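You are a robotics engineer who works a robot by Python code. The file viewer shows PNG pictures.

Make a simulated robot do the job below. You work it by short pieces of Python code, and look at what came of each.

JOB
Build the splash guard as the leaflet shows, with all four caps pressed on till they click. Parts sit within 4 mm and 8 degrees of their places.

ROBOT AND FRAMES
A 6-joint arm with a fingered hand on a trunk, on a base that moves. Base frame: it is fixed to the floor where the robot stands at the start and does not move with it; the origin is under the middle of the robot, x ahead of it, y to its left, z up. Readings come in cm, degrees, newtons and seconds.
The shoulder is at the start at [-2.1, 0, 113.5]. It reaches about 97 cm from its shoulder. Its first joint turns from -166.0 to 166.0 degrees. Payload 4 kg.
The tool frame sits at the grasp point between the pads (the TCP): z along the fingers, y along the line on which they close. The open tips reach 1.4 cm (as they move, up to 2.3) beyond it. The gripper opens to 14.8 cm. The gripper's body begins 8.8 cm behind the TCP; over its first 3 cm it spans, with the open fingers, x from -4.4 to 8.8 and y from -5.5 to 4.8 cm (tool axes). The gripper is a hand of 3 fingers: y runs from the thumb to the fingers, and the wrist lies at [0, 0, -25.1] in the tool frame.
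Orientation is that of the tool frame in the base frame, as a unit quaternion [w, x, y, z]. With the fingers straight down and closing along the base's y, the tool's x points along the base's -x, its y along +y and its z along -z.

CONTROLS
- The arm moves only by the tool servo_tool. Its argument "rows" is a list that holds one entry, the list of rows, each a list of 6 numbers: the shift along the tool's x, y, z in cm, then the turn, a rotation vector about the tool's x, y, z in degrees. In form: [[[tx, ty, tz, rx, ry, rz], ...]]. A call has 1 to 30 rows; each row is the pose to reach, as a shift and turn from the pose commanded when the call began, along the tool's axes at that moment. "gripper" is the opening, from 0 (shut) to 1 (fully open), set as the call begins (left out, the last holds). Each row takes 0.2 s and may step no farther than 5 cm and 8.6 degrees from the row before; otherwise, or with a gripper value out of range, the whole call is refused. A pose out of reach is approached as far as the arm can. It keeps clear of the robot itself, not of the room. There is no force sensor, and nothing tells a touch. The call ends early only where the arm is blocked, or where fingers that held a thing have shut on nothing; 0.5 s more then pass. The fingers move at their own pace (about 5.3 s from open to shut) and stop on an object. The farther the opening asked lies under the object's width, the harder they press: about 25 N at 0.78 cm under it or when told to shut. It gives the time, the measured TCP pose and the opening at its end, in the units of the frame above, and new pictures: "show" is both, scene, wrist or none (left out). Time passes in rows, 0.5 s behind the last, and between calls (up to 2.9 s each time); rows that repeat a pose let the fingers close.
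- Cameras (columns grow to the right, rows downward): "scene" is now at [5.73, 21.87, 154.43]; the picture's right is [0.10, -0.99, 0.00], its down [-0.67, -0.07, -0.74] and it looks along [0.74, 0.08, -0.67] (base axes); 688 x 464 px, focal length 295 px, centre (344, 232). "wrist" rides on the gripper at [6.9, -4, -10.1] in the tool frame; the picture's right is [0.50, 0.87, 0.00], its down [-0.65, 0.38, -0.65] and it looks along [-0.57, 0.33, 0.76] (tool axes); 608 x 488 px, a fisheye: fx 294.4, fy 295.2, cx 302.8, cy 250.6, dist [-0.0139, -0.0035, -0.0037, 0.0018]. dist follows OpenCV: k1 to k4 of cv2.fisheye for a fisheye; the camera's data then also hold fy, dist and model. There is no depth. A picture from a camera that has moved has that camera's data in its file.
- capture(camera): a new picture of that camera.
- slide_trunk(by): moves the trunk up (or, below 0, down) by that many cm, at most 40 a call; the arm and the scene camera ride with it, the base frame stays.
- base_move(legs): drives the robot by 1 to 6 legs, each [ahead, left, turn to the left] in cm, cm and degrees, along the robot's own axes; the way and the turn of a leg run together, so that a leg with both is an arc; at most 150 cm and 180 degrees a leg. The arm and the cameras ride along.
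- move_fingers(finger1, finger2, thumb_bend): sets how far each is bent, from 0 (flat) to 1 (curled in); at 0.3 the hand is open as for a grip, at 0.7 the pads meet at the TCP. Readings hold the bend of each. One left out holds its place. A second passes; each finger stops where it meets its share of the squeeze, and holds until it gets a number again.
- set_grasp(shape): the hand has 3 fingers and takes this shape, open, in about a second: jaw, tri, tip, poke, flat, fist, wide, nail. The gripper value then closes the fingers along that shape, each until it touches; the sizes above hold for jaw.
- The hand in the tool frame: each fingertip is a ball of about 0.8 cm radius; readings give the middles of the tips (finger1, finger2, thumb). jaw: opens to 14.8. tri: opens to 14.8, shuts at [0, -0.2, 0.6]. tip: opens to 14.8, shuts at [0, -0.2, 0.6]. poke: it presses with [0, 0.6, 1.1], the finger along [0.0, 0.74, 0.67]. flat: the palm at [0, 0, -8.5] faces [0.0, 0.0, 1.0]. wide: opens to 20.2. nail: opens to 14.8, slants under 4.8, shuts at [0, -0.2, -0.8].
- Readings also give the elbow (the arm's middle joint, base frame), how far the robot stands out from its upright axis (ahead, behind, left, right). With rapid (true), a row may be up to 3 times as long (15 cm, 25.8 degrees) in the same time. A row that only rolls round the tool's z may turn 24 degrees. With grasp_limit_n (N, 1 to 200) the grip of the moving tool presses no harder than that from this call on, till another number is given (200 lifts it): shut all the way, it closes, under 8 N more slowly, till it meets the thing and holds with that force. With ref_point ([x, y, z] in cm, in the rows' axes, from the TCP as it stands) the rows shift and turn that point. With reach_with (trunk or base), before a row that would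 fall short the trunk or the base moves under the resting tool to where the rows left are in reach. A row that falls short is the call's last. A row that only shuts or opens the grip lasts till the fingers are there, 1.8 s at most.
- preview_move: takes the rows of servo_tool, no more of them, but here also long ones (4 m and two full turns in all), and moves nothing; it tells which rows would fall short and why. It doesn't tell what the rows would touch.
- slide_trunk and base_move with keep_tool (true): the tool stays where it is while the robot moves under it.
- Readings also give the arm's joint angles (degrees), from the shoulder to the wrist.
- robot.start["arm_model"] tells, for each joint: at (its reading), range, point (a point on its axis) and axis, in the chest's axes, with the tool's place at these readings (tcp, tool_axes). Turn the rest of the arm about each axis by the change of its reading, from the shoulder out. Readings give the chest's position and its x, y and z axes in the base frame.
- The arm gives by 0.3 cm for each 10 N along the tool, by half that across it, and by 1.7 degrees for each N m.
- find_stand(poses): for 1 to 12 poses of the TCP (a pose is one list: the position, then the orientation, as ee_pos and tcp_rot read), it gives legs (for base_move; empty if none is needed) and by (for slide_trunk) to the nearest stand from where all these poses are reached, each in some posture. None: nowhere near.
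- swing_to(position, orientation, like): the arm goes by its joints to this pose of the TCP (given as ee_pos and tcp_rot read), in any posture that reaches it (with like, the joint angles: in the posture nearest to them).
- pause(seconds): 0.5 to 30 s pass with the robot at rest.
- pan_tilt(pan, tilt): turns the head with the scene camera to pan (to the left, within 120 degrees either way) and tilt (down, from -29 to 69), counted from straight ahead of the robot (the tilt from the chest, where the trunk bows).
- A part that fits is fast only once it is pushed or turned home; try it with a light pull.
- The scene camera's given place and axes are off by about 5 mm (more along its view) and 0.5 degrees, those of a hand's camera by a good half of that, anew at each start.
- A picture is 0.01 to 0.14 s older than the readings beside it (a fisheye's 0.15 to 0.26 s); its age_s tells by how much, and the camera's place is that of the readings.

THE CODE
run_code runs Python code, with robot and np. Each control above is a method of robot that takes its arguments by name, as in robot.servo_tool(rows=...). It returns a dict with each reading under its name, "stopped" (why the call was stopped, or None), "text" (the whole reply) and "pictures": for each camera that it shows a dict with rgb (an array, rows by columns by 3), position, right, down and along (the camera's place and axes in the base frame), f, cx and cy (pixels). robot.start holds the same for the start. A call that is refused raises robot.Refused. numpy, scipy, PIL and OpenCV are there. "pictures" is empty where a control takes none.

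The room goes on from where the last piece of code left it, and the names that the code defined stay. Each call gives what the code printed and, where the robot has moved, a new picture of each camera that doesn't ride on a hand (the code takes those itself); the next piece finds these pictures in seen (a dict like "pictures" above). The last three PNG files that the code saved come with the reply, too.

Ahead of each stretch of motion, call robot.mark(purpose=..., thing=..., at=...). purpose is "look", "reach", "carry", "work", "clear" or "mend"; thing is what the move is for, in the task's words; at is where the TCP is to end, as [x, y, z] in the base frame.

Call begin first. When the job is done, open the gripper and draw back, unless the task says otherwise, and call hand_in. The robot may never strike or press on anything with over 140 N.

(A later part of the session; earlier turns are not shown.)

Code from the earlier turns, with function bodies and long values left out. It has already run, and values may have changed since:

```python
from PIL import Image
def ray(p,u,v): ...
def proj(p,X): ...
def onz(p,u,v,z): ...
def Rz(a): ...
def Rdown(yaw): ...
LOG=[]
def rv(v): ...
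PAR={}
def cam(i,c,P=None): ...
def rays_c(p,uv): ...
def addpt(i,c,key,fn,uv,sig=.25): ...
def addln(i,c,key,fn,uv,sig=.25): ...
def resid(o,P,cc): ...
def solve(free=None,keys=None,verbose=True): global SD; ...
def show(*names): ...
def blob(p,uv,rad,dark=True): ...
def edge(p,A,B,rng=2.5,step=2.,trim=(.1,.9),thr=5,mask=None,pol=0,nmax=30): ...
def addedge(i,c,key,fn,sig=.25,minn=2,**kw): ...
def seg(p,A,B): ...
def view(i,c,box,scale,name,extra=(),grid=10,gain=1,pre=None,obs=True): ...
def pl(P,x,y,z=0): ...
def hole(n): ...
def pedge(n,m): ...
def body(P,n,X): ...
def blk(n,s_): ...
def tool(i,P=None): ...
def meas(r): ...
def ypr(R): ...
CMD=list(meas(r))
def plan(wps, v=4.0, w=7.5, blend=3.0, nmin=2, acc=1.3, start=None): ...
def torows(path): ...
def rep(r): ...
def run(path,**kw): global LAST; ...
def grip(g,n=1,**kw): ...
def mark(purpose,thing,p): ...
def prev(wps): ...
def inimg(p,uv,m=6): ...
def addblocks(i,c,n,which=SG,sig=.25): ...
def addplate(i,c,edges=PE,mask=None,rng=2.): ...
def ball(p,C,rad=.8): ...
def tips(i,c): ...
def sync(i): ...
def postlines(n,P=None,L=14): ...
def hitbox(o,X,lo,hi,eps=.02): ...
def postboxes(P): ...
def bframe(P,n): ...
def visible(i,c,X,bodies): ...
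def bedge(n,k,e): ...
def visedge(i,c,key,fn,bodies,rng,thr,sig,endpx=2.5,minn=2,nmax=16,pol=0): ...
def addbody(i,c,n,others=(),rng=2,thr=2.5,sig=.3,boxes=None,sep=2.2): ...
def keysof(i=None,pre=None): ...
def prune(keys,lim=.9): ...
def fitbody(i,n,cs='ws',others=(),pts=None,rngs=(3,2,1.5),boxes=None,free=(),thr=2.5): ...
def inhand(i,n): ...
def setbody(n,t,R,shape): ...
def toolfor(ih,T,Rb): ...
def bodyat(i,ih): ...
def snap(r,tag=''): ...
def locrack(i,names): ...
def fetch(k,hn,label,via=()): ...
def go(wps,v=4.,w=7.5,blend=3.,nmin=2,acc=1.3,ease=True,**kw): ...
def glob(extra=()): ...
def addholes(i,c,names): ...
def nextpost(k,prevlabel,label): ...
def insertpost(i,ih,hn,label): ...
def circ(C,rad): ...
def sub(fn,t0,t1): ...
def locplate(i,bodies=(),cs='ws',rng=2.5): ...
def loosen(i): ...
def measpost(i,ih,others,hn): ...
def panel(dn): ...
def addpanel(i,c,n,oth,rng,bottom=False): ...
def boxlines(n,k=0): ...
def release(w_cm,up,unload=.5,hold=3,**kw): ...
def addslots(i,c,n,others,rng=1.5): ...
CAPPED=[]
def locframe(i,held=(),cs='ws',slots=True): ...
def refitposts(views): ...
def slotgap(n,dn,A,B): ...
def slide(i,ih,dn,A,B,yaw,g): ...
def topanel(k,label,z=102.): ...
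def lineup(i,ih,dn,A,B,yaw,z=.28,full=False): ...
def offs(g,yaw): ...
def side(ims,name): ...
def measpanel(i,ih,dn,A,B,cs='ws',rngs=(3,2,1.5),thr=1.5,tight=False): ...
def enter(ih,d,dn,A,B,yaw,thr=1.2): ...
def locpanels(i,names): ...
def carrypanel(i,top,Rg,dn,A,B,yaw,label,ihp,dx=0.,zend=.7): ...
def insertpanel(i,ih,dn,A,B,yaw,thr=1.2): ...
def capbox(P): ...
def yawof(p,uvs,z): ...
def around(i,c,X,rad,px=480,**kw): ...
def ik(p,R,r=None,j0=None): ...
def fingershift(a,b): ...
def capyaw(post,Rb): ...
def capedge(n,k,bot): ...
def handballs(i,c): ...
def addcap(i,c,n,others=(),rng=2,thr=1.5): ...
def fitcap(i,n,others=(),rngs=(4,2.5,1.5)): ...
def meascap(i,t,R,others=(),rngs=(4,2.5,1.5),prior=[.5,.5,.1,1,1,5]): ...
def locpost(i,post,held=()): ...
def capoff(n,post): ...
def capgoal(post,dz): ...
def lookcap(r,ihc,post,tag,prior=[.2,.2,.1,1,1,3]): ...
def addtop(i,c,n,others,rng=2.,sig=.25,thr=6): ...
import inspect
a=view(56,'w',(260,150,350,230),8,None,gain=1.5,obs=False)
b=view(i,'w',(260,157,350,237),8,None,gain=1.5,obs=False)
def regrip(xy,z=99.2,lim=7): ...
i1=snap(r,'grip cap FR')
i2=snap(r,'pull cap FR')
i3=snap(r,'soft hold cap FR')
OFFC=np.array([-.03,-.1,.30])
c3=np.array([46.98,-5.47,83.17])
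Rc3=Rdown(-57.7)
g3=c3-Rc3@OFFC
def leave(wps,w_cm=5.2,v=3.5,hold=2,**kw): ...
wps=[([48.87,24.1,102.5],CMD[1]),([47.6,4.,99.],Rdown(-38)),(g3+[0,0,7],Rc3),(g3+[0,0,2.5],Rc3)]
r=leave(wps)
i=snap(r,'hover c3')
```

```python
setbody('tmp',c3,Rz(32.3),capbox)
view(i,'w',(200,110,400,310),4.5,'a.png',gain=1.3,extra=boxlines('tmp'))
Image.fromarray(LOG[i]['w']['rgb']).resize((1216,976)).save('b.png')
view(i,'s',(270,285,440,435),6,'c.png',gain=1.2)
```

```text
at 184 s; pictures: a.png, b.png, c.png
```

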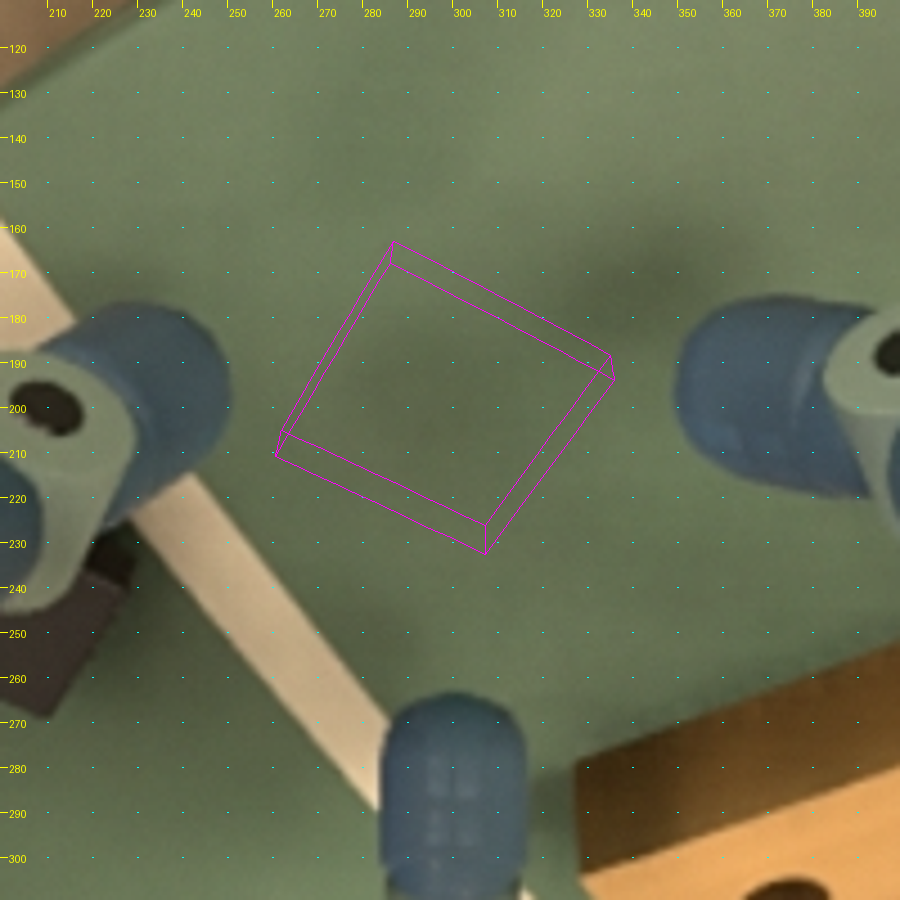

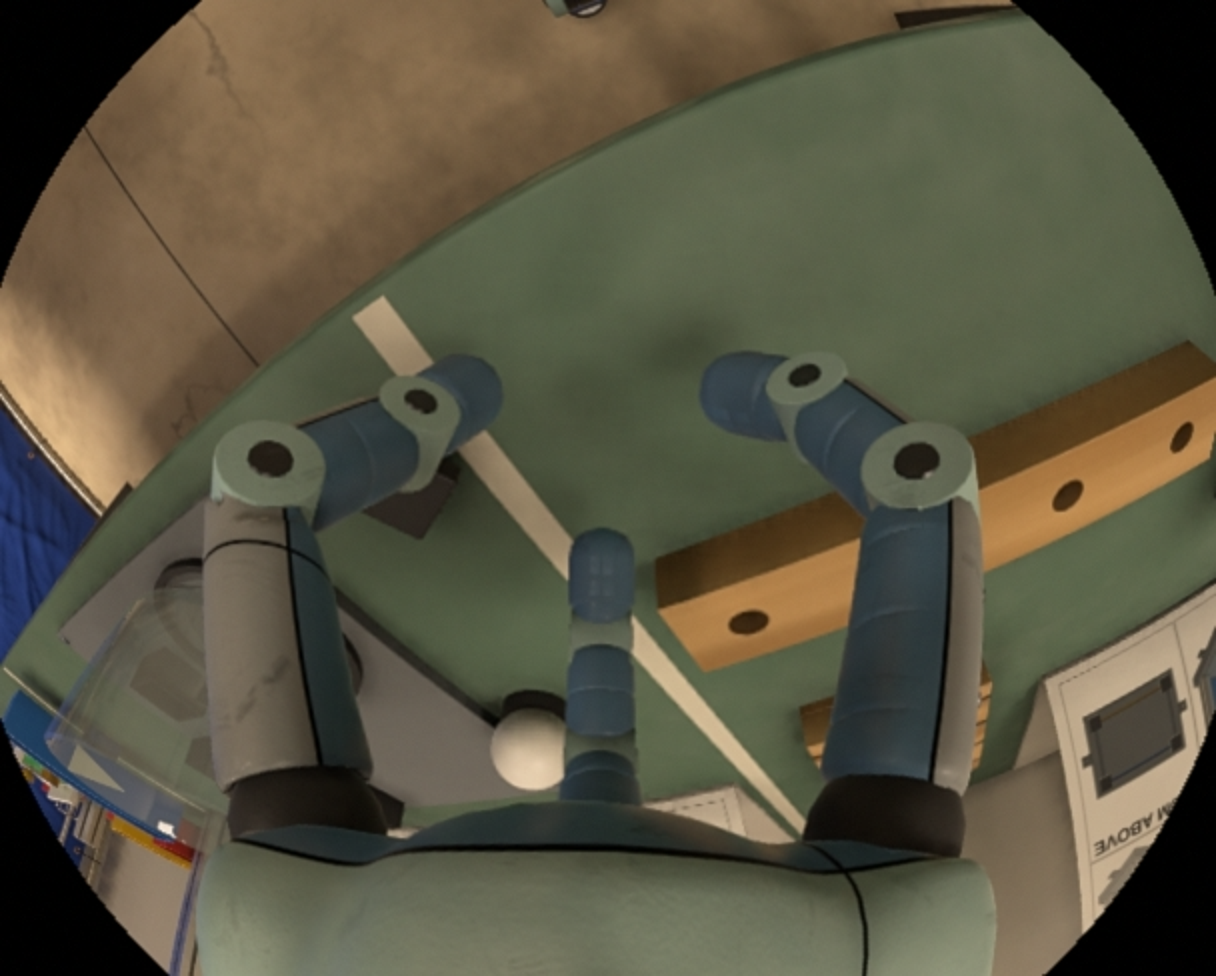

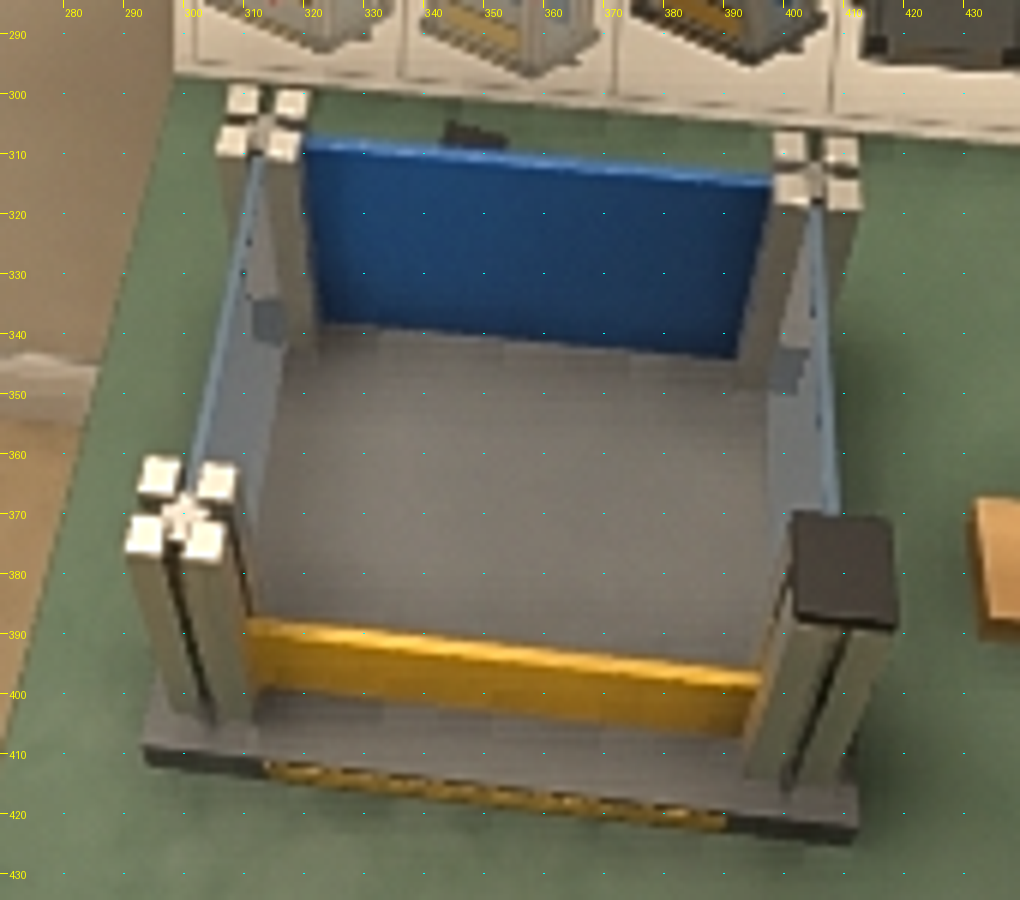

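```python
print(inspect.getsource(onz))
print('before',onz(cam(61,'s'),np.array([549.,438.]),83.17))
print('now corners',[onz(cam(i,'w'),np.array(q,float),83.17) for q in [(210,269),(228,240)]])
print('tape',onz(cam(61,'s'),np.array([570.,440.]),82.05),onz(cam(i,'w'),np.array([250.,240.]),82.05),onz(cam(i,'w'),np.array([185.,153.]),82.05))
a=view(61,'s',(500,370,660,464),5,None,gain=1.3); b=view(i,'s',(500,370,660,464),5,None,gain=1.3); side([a,b],'a.png')
view(i,'w',(160,200,260,290),10,'b.png',gain=1.6)
print(LOG[i]['r']['text'])
```

```text
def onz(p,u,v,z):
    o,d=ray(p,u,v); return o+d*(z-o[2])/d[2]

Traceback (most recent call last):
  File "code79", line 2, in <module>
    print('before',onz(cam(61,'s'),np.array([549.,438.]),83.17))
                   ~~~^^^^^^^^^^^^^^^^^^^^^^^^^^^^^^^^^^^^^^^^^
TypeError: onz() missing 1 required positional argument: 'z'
at 184 s; pictures: none, as the robot has not moved
```

```python
print('before',onz(cam(61,'s'),549.,438.,83.17))
print('now corners',[onz(cam(i,'w'),*q,83.17) for q in [(210,269),(228,240)]])
print('tape',onz(cam(61,'s'),570.,440.,82.05),onz(cam(i,'w'),250.,240.,82.05),onz(cam(i,'w'),185.,153.,82.05))
a=view(61,'s',(500,370,660,464),5,None,gain=1.3); b=view(i,'s',(500,370,660,464),5,None,gain=1.3); side([a,b],'a.png')
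view(i,'w',(160,200,260,290),10,'b.png',gain=1.6)
print(LOG[i]['r']['text'])
```

```text
before [46.97 -5.46 83.17]
now corners [array([ 48.68, -12.92,  83.17]), array([ 47.31, -10.32,  83.17])]
tape [ 47.4  -10.16  82.05] [48.6  -9.79 82.05] [41.79 -9.67 82.05]
time_s: 184.0
ee_pos: [46.97, 6.8, 85.96]
tcp_rot: [0.0, 0.365, 0.931, -0.003]
grip_width: 5.18
shape: jaw
bend: [0.56, 0.56, 0.56]
fingertips: [[2.97, 1.71, 0.67], [-2.88, 1.61, 0.62], [-0.04, -3.39, 0.58]]
joint angles: [30.4, 24.2, 0.0, 137.0, 14.5, 13.1, -76.9]
elbow: [36.56, 11.8, 143.85]
joints allow a turn about the tool's z of: [250.0, -90.0]
trunk travel left (down, up): [-28.4, 3.3]
robot x, y, heading: [16.81, 16.69, 14.9]
stands out: [33.4, 27.1, 33.0, 26.0]
chest position: [11.87, 15.28, 113.7]
chest axes: [[0.9602, 0.2513, -0.1221], [-0.2532, 0.9674, 0.0], [0.1181, 0.0309, 0.9925]]
head pan, tilt: [5.8, 42.2]
at 184 s; pictures: a.png, b.png
```

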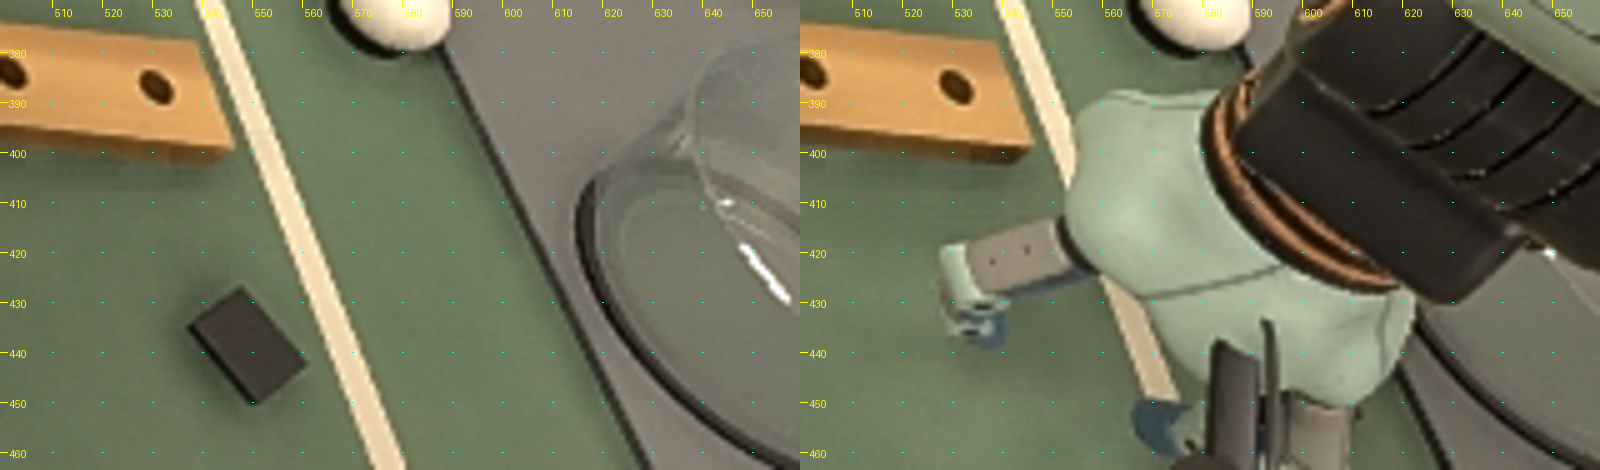

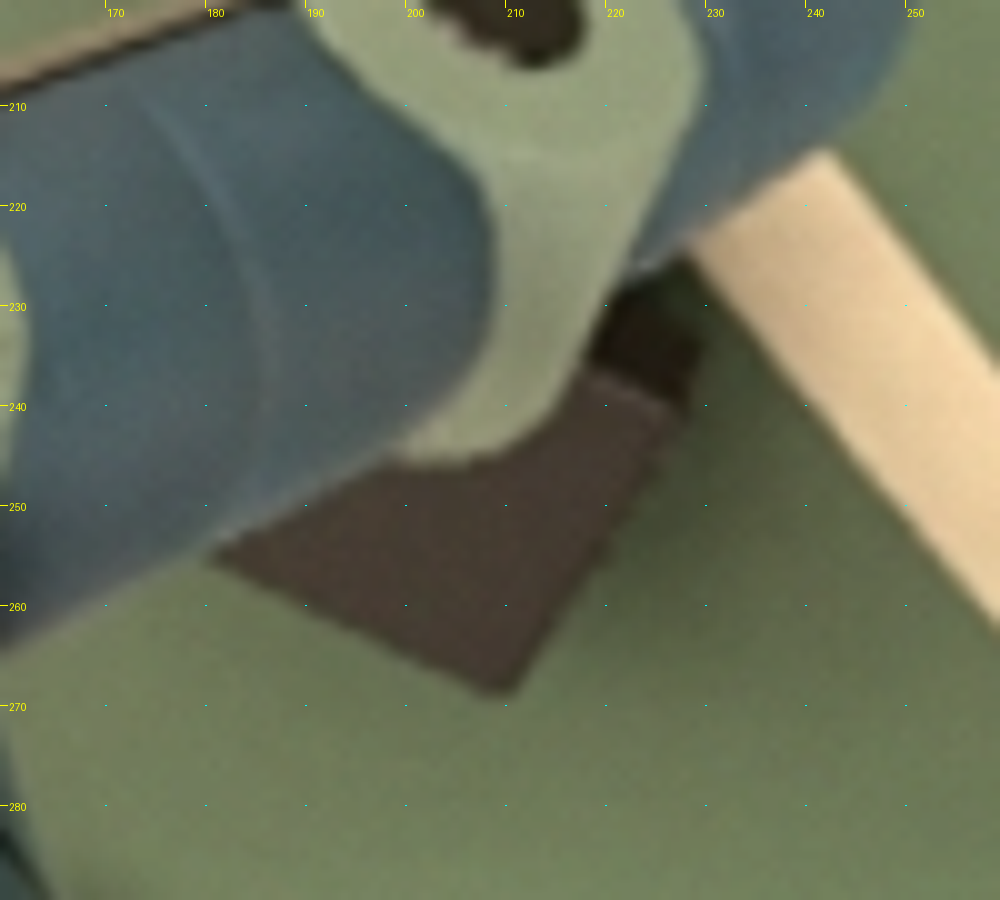

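```python
c3=np.array([46.7,-12.3,83.17])
setbody('tmp',c3,Rz(27.8),capbox)
view(i,'w',(160,200,260,290),8,'b.png',gain=1.6,extra=boxlines('tmp'))
print('plate edge',[onz(cam(61,'s'),*q,82.05) for q in [(587,378),(626,462)]],[onz(cam(i,'w'),*q,82.05) for q in [(168,293),(248,358)]])
print('bowl ring',[onz(cam(61,'s'),*q,83.3) for q in [(614.5,413),(618,428),(630,446),(655,462)]])
for z in (88,90,92,94): print('rim',z,[onz(cam(61,'s'),*q,z) for q in [(637,395),(640,405),(650,415),(645,381)]])
view(61,'s',(540,320,688,464),6,'a.png',gain=1.3)
view(i,'w',(0,230,220,450),4.5,'c.png',gain=1.5)
print([(k,L['tag']) for k,L in enumerate(LOG)][:12])
```

```text
plate edge [array([ 60.58, -19.58,  82.05]), array([ 44.81, -19.3 ,  82.05])] [array([ 49.92, -19.13,  82.05]), array([ 61.27, -19.05,  82.05])]
bowl ring [array([ 53.08, -20.88,  83.3 ]), array([ 50.26, -20.05,  83.3 ]), array([ 47.27, -20.65,  83.3 ]), array([ 45.08, -23.85,  83.3 ])]
rim 88 [array([ 55.3 , -23.67,  88.  ]), array([ 53.38, -23.12,  88.  ]), array([ 51.69, -23.95,  88.  ]), array([ 58.43, -27.05,  88.  ])]
rim 90 [array([ 54.43, -21.93,  90.  ]), array([ 52.56, -21.39,  90.  ]), array([ 50.92, -22.2 ,  90.  ]), array([ 57.46, -25.21,  90.  ])]
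rim 92 [array([ 53.55, -20.19,  92.  ]), array([ 51.74, -19.67,  92.  ]), array([ 50.16, -20.45,  92.  ]), array([ 56.48, -23.36,  92.  ])]
rim 94 [array([ 52.67, -18.45,  94.  ]), array([ 50.93, -17.94,  94.  ]), array([ 49.39, -18.7 ,  94.  ]), array([ 55.51, -21.52,  94.  ])]
[(0, 'start'), (1, 'stand'), (2, 'over post3'), (3, 'over post3 again'), (4, 'post3 gripped'), (5, 'post3 lifted'), (6, 'post1 over BL'), (7, 'post1 pin in'), (8, 'post1 pressed'), (9, 'post1 pulled'), (10, 'post1 pulled2'), (11, 'post1 pressed2')]
at 184 s; pictures: b.png, a.png, c.png
```

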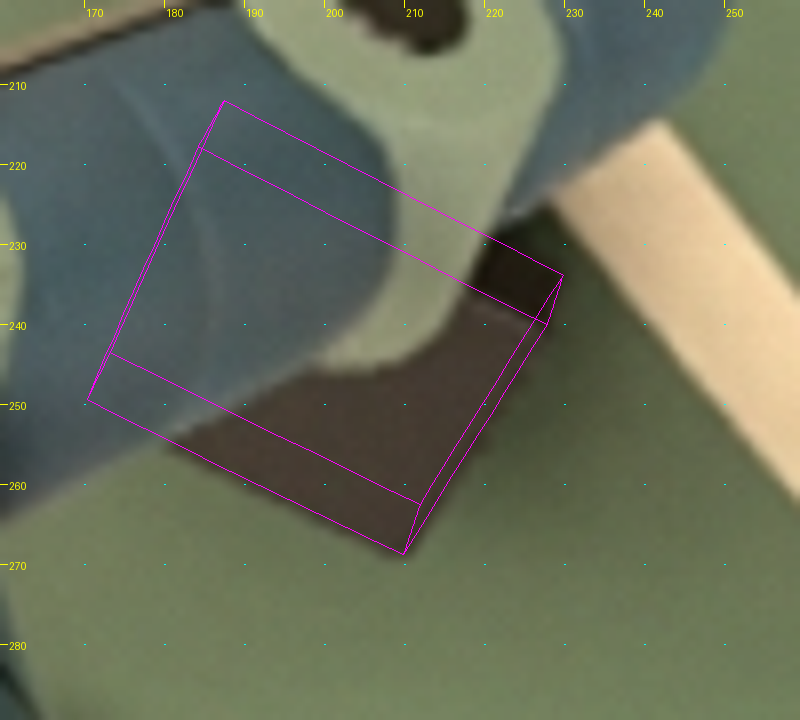

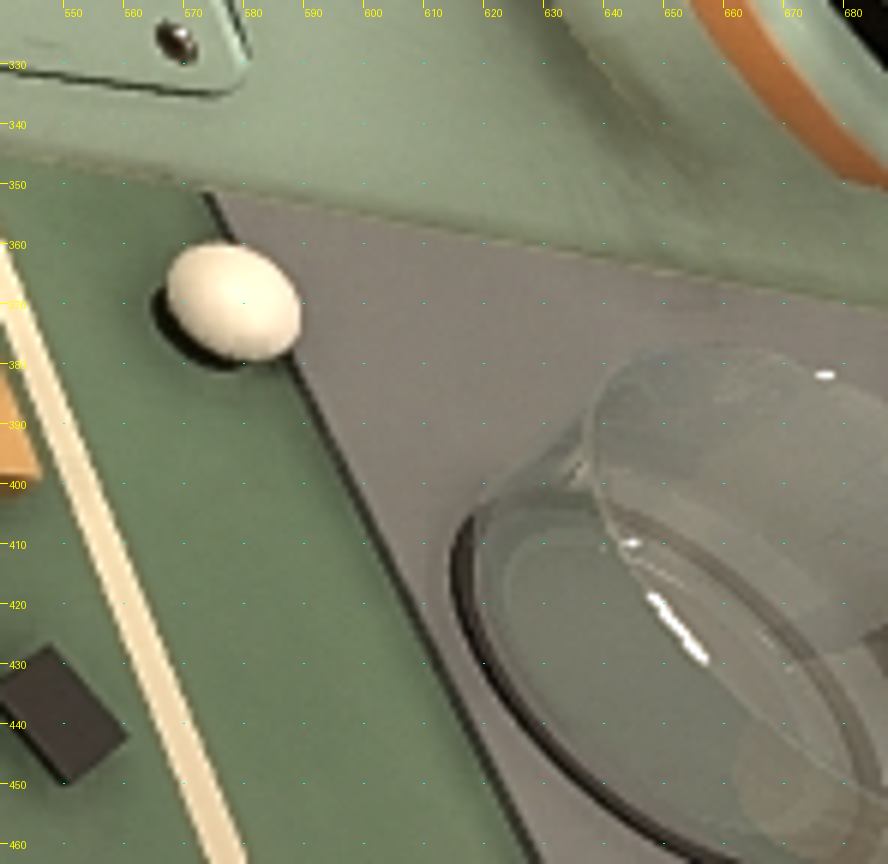

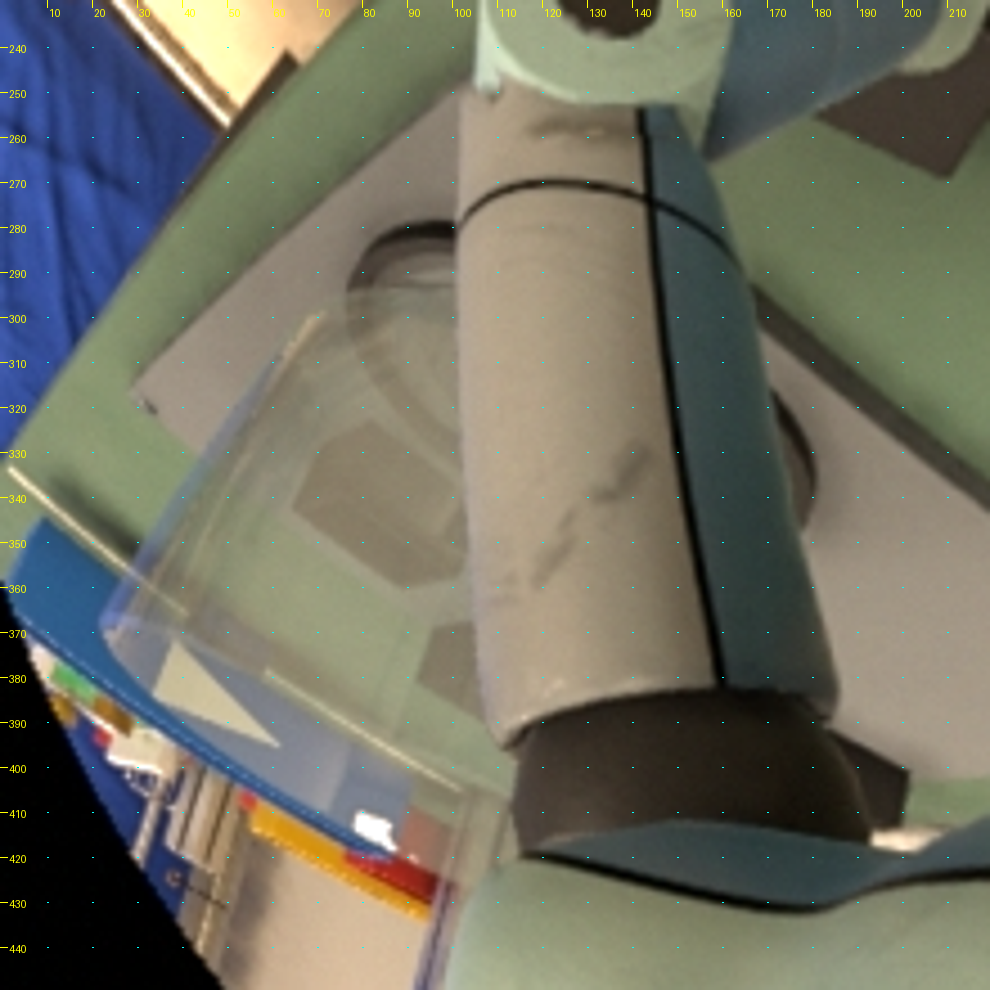

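```python
Rc3=Rdown(-62.2); g3=c3-Rc3@OFFC
wps=[(g3+[0,0,2.7],Rc3),(g3+[0,0,.9],Rc3)]
prev(wps+[(g3,Rc3)]); print(ik(g3,Rc3))
mark('reach','second cap',g3)
r=go(wps,v=2.,blend=1.0)
i=snap(r,'round c3'); loosen(i)
view(i,'w',(200,130,400,330),4.5,'a.png',gain=1.3,extra=boxlines('tmp'))
Image.fromarray(LOG[i]['w']['rgb']).resize((1216,976)).save('b.png')
n,ih=meascap(i,c3,Rz(27.8),rngs=(10,6,3,2,1.5),prior=[.5,.5,.15,.05,.05,2])
```

```text
every row is in reach
fingertips at the last pose, as now bent (base frame): [[47.6, 3.5, 82.8], [51.6, -0.9, 82.8], [45.8, -2.2, 82.9]]
(array([ 39.6,  31. ,   0. , 129.9,  18.3,  14.4, -85.1]), np.float64(0.0))
t 185.8 stop None | tcp [ 46.81 -12.29  84.41] rot [  0.23   0.11 -62.34] | cmd-meas [-0.04  0.06 -0.04] | w 5.18 bend [0.56, 0.56, 0.56] tips [[2.97, 1.71, 0.67], [-2.88, 1.61, 0.62], [-0.04, -3.39, 0.58]] | j [39.7, 29.9, 0.0, 129.7, 16.8, 15.8, -83.6]
snap 63 round c3
Traceback (most recent call last):
  File "code82", line 9, in <module>
    n,ih=meascap(i,c3,Rz(27.8),rngs=(10,6,3,2,1.5),prior=[.5,.5,.15,.05,.05,2])
         ~~~~~~~^^^^^^^^^^^^^^^^^^^^^^^^^^^^^^^^^^^^^^^^^^^^^^^^^^^^^^^^^^^^^^^
  File "code63", line 35, in meascap
    fitcap(i,n,others,rngs); ih=inhand(i,n); print('cap in hand',ih[0],ypr(Rdown(0)@ih[1]@R0)); return n,ih
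    ~~~~~~^^^^^^^^^^^^^^^^^
  File "code63", line 22, in fitcap
    for g in rngs: addcap(i,'w',n,others,g); solve([n],keysof(i,n+'_e'),verbose=False)
                                             ~~~~~^^^^^^^^^^^^^^^^^^^^^^^^^^^^^^^^^^^^
  File "code8", line 58, in solve
    cc={}; r0=np.concatenate([resid(OBS[k],PAR,cc) for k in keys]); sg=np.concatenate([np.full(rs[k].stop-rs[k].start,OBS[k]['sig']) for k in keys])
              ~~~~~~~~~~~~~~^^^^^^^^^^^^^^^^^^^^^^^^^^^^^^^^^^^^^^
ValueError: need at least one array to concatenate
at 186 s; pictures: scene, a.png, b.png
```

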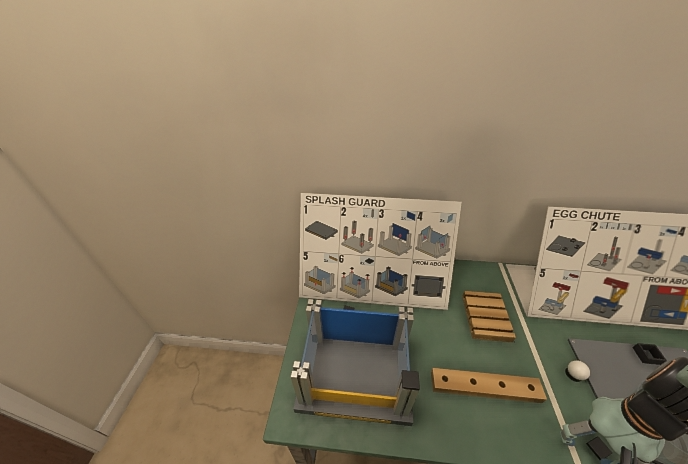

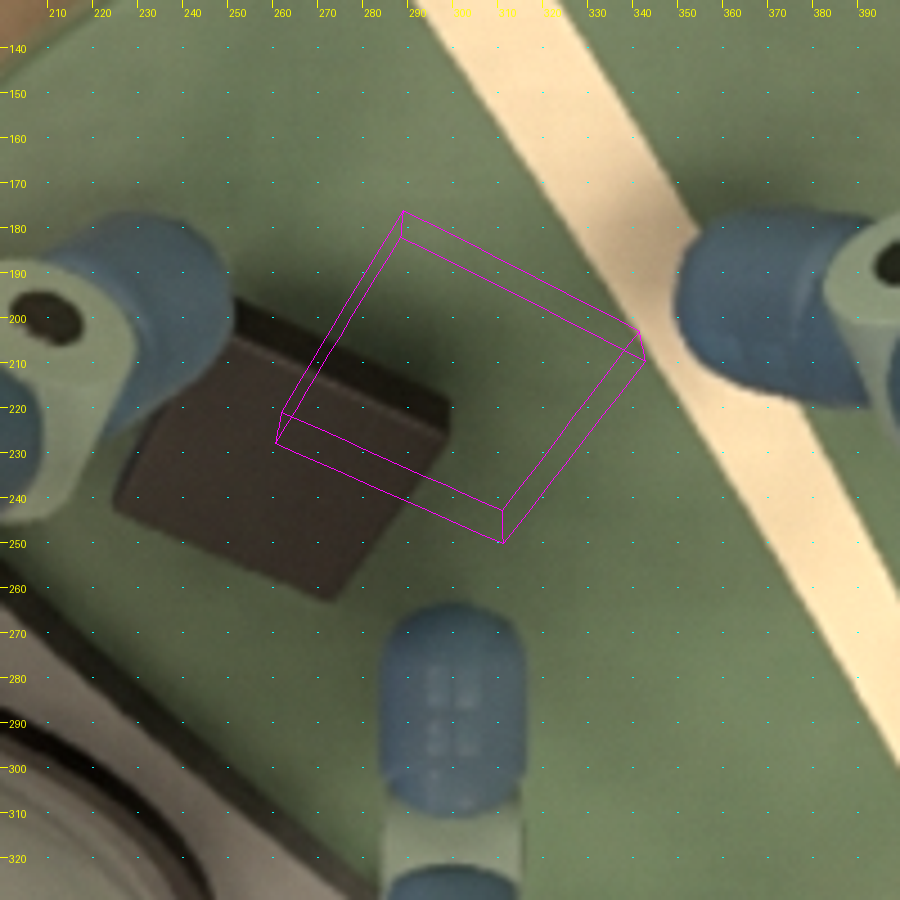

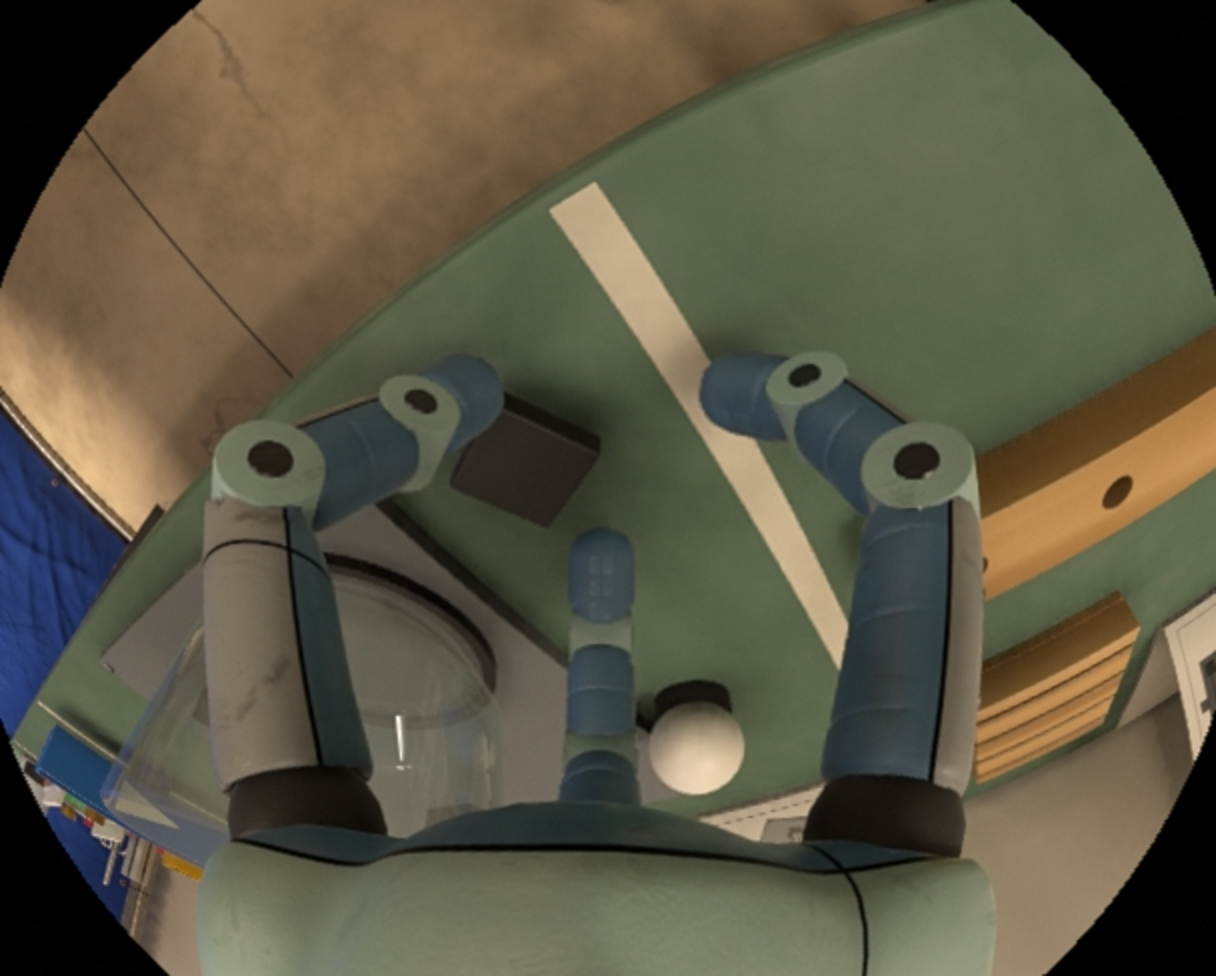

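```python
i0=i; i=snap(r,'round c3 again'); loosen(i)
print(robot.capture(camera='wrist')['text'][:60])
P=[onz(cam(i0,'w'),*q,83.17) for q in [(224.3,242.3),(273,263.5),(299.5,226)]]; print(P)
c3=(P[0]+P[2])/2; print(c3)
setbody('tmp',c3,Rz(27.8),capbox)
side([view(k,'w',(190,160,330,300),5,None,gain=1.3,extra=boxlines('tmp')) for k in (i0,i)],'a.png')
view(i,'s',(540,340,688,464),6,'b.png',gain=1.3)
for k in (i0,i): n,ih=meascap(k,c3,Rz(27.8),rngs=(6,3,2,1.5),prior=[.5,.5,.05,.05,.05,4])
```

```text
snap 64 round c3 again
taken
[array([ 45.76, -16.47,  83.17]), array([ 48.36, -15.18,  83.17]), array([ 47.02, -12.58,  83.17])]
[ 46.39 -14.53  83.17]
pruned 0 edges 6
rms px 0.155 median 0.081 n 73
c63v [ 46.47 -14.56  83.12  -0.01  -0.01  27.4 ] +- [0.01 0.01 0.02 0.05 0.05 0.25]
cap in hand [-1.84 -1.35  1.32] [ 0.01 -0.26 89.73]
pruned 0 edges 6
rms px 0.168 median 0.097 n 73
c64v [ 46.48 -14.57  83.12  -0.01  -0.    27.38] +- [0.01 0.01 0.02 0.05 0.05 0.25]
cap in hand [-1.84 -1.35  1.32] [ 0.01 -0.26 89.71]
at 186 s; pictures: a.png, b.png
```

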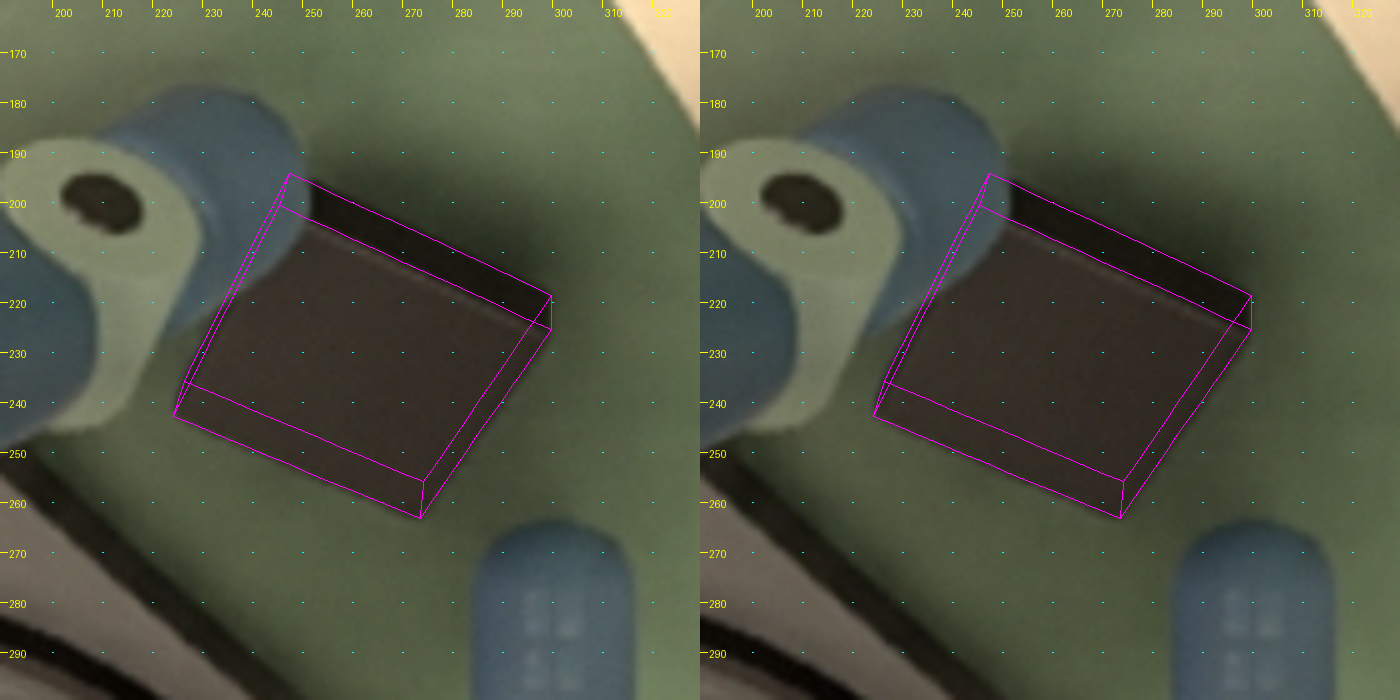

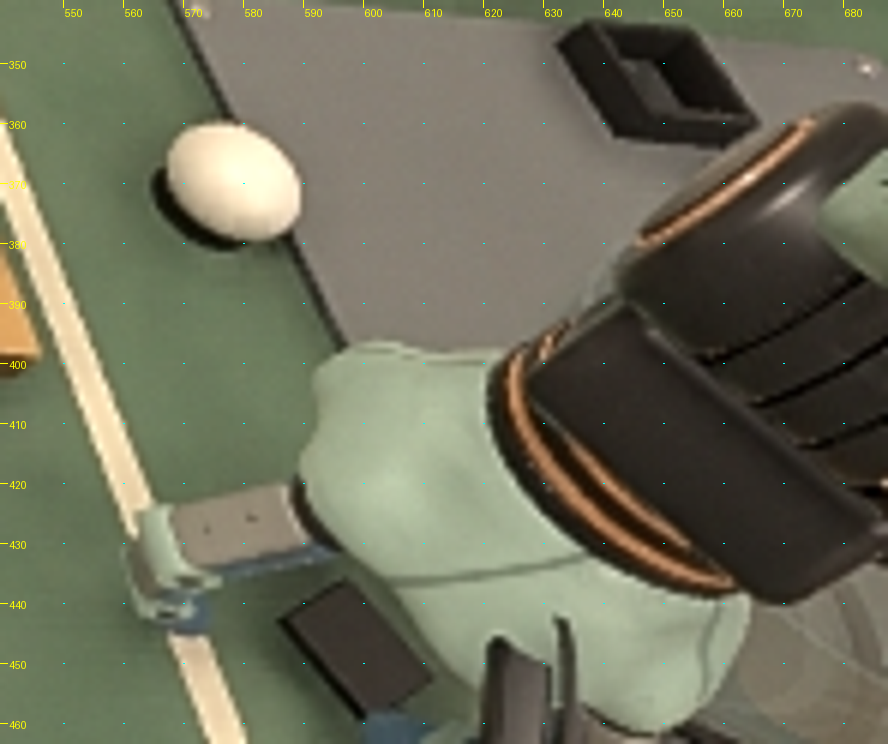

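```python
from scipy.optimize import least_squares
def circ(c,r_,z,N=48):
    t=np.linspace(0,2*np.pi,N+1); return np.c_[c[0]+r_*np.cos(t),c[1]+r_*np.sin(t),np.full(N+1,z)]
def cl(c,r_,z): 
    P=circ(c,r_,z,24); return [(P[k],P[k+1]) for k in range(24)]
obs=[(61,'s',[(637,395),(640,405),(645,413),(660,431),(679,451),(645,380),(660,376.5),(677,381.5)]),(62,'w',[(22.5,368),(35,385),(60,402)]),(63,'w',[(50.5,399),(60,410)])]
def f(x):
    o=[]
    for k,c,uv in obs:
        Q=proj(cam(k,c),circ(x[:2],x[2],x[3],2000))
        o+=[np.min(np.linalg.norm(Q-q,axis=1)) for q in np.array(uv,float)]
    return o
s=least_squares(f,[50.3,-25.4,5.3,91]); print(s.x,np.round(s.fun,1)); BOWL=s.x
ex=cl(s.x[:2],s.x[2],s.x[3])+cl(s.x[:2],s.x[2],83.3)
view(63,'w',(30,240,290,450),4.5,'a.png',gain=1.4,extra=ex,obs=False)
view(61,'s',(580,350,688,464),8,'b.png',gain=1.3,extra=ex,obs=False)
# knuckle positions in tool frame: joint discs lie in planes through the tool axis offset by half the finger width
o,d=ray(cam(63,'w'),458.,230.); t,R=tool(63); o=R.T@(o-t); d=R.T@d
nrm=np.array([.5,-.866,0]); rad=np.array([.866,.5,0])
for uv in [(458,230),(486,230),(402,187),(490,300),(489,380)]:
    o,d=ray(cam(63,'w'),*uv); o=R.T@(o-t); d=R.T@d; X=o+d*(0.9-o@nrm)/(d@nrm); print(uv,'radial',round(X@rad,2),'z',round(X[2],2))
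```

```text
[ 50.36 -26.33   7.05  92.39] [0.7 0.3 0.6 1.3 1.8 0.8 0.6 0.3 1.2 0.8 0.4 0.1 0.4]
(458, 230) radial 5.76 z -4.21
(486, 230) radial 6.49 z -4.66
(402, 187) radial 4.85 z -0.99
(490, 300) radial 5.61 z -6.76
(489, 380) radial 4.92 z -8.58
at 186 s; pictures: a.png, b.png
```

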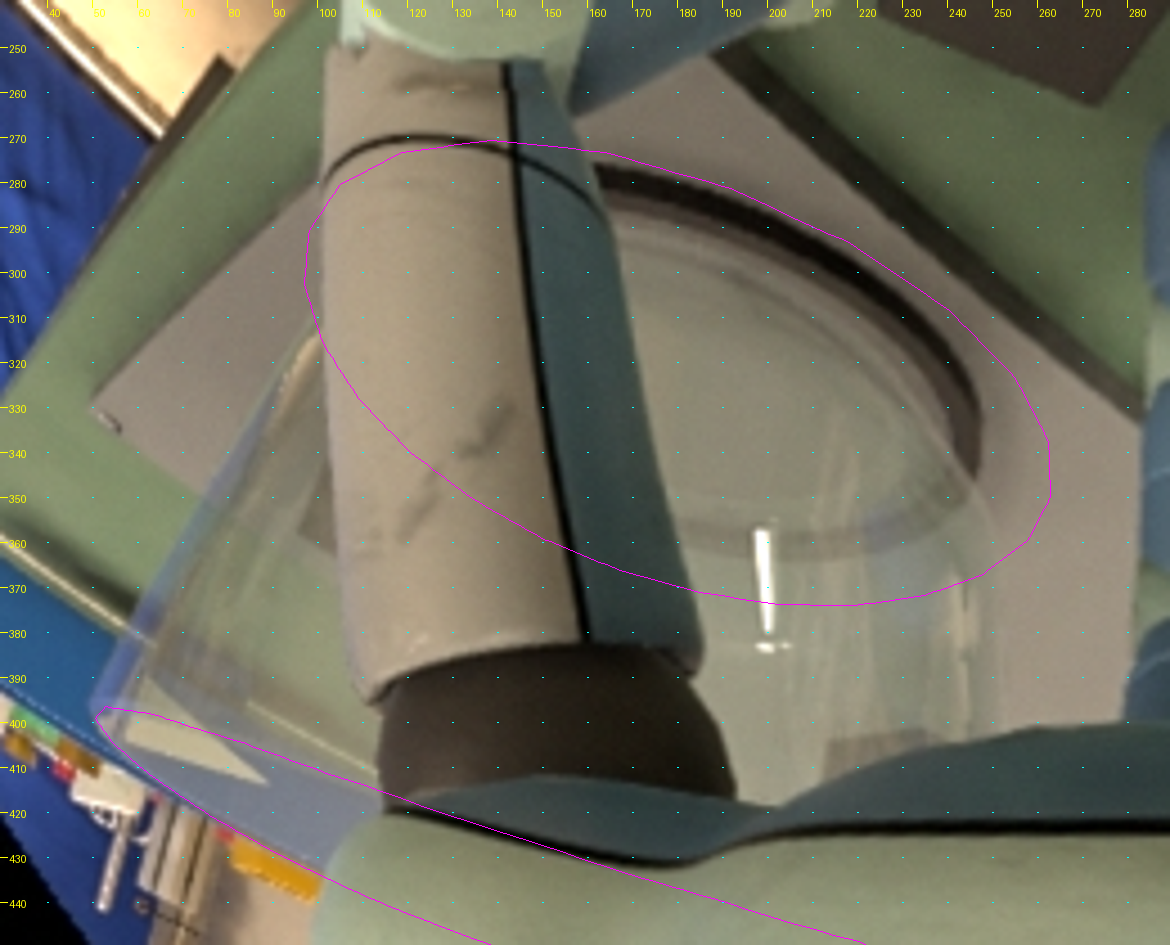

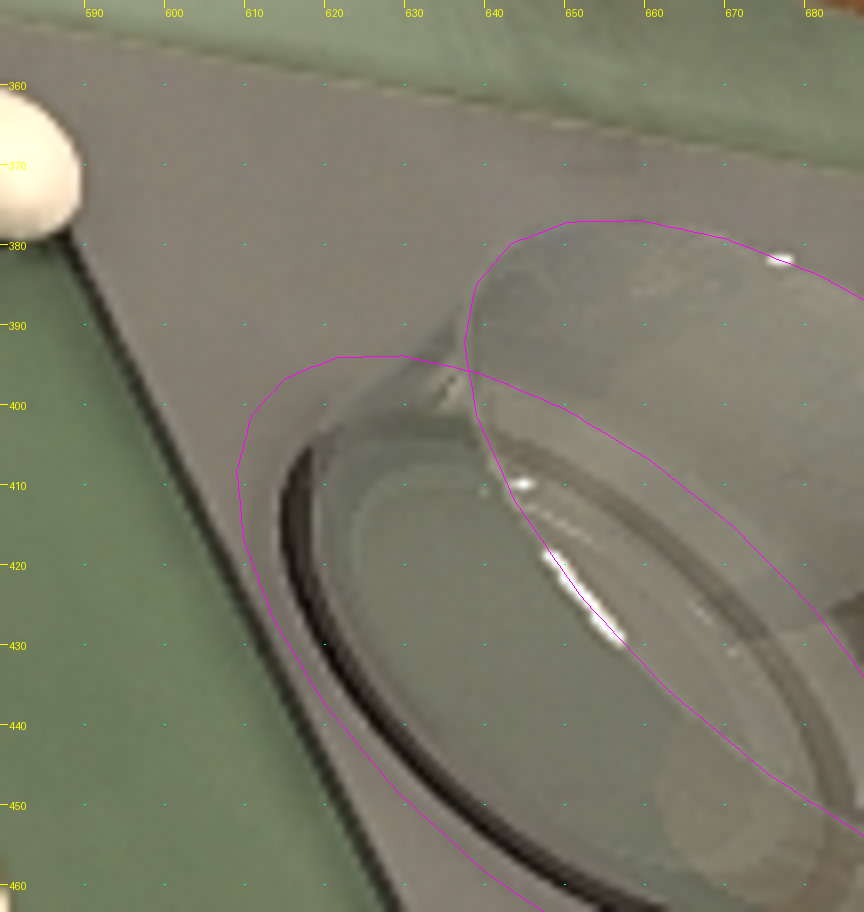

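```python
c3=PAR['c64v'][:3].copy(); Rc3=Rdown(-62.5)
e=CMD[0]-tool(64)[0]; print(e)
g3=c3-Rc3@np.array([-.25,-.1,0]); g3[2]=83.47; g3[:2]+=e[:2]
mark('reach','second cap',g3)
r=go([(g3+[0,0,1.0],Rc3),(g3,Rc3)],v=.7,blend=.5)
i=snap(r,'at c3'); loosen(i)
view(i,'w',(200,130,400,330),4.5,'a.png',gain=1.3)
Image.fromarray(LOG[i]['w']['rgb']).resize((1216,976)).save('b.png')
n,ih=meascap(i,c3,Rz(27.4),rngs=(6,3,2,1.5),prior=[.5,.5,.15,.05,.05,2])
```

```text
[-0.04  0.09 -0.08]
t 187.5 stop None | tcp [ 46.42 -14.18  83.57] rot [  0.     0.   -62.34] | cmd-meas [-0.01 -0.03 -0.1 ] | w 5.21 bend [0.56, 0.56, 0.56] tips [[2.97, 1.71, 0.67], [-2.88, 1.61, 0.62], [-0.04, -3.39, 0.58]] | j [42.2, 32.0, 0.0, 127.9, 17.8, 15.6, -87.0]
snap 65 at c3
pruned 0 edges 6
rms px 0.179 median 0.139 n 91
c65v [ 46.53 -14.67  83.27  -0.01  -0.01  27.61] +- [0.01 0.01 0.02 0.05 0.05 0.2 ]
cap in hand [-0.37 -0.06  0.33] [ 0.02 -0.2  89.88]
at 187 s; pictures: scene, a.png, b.png
```

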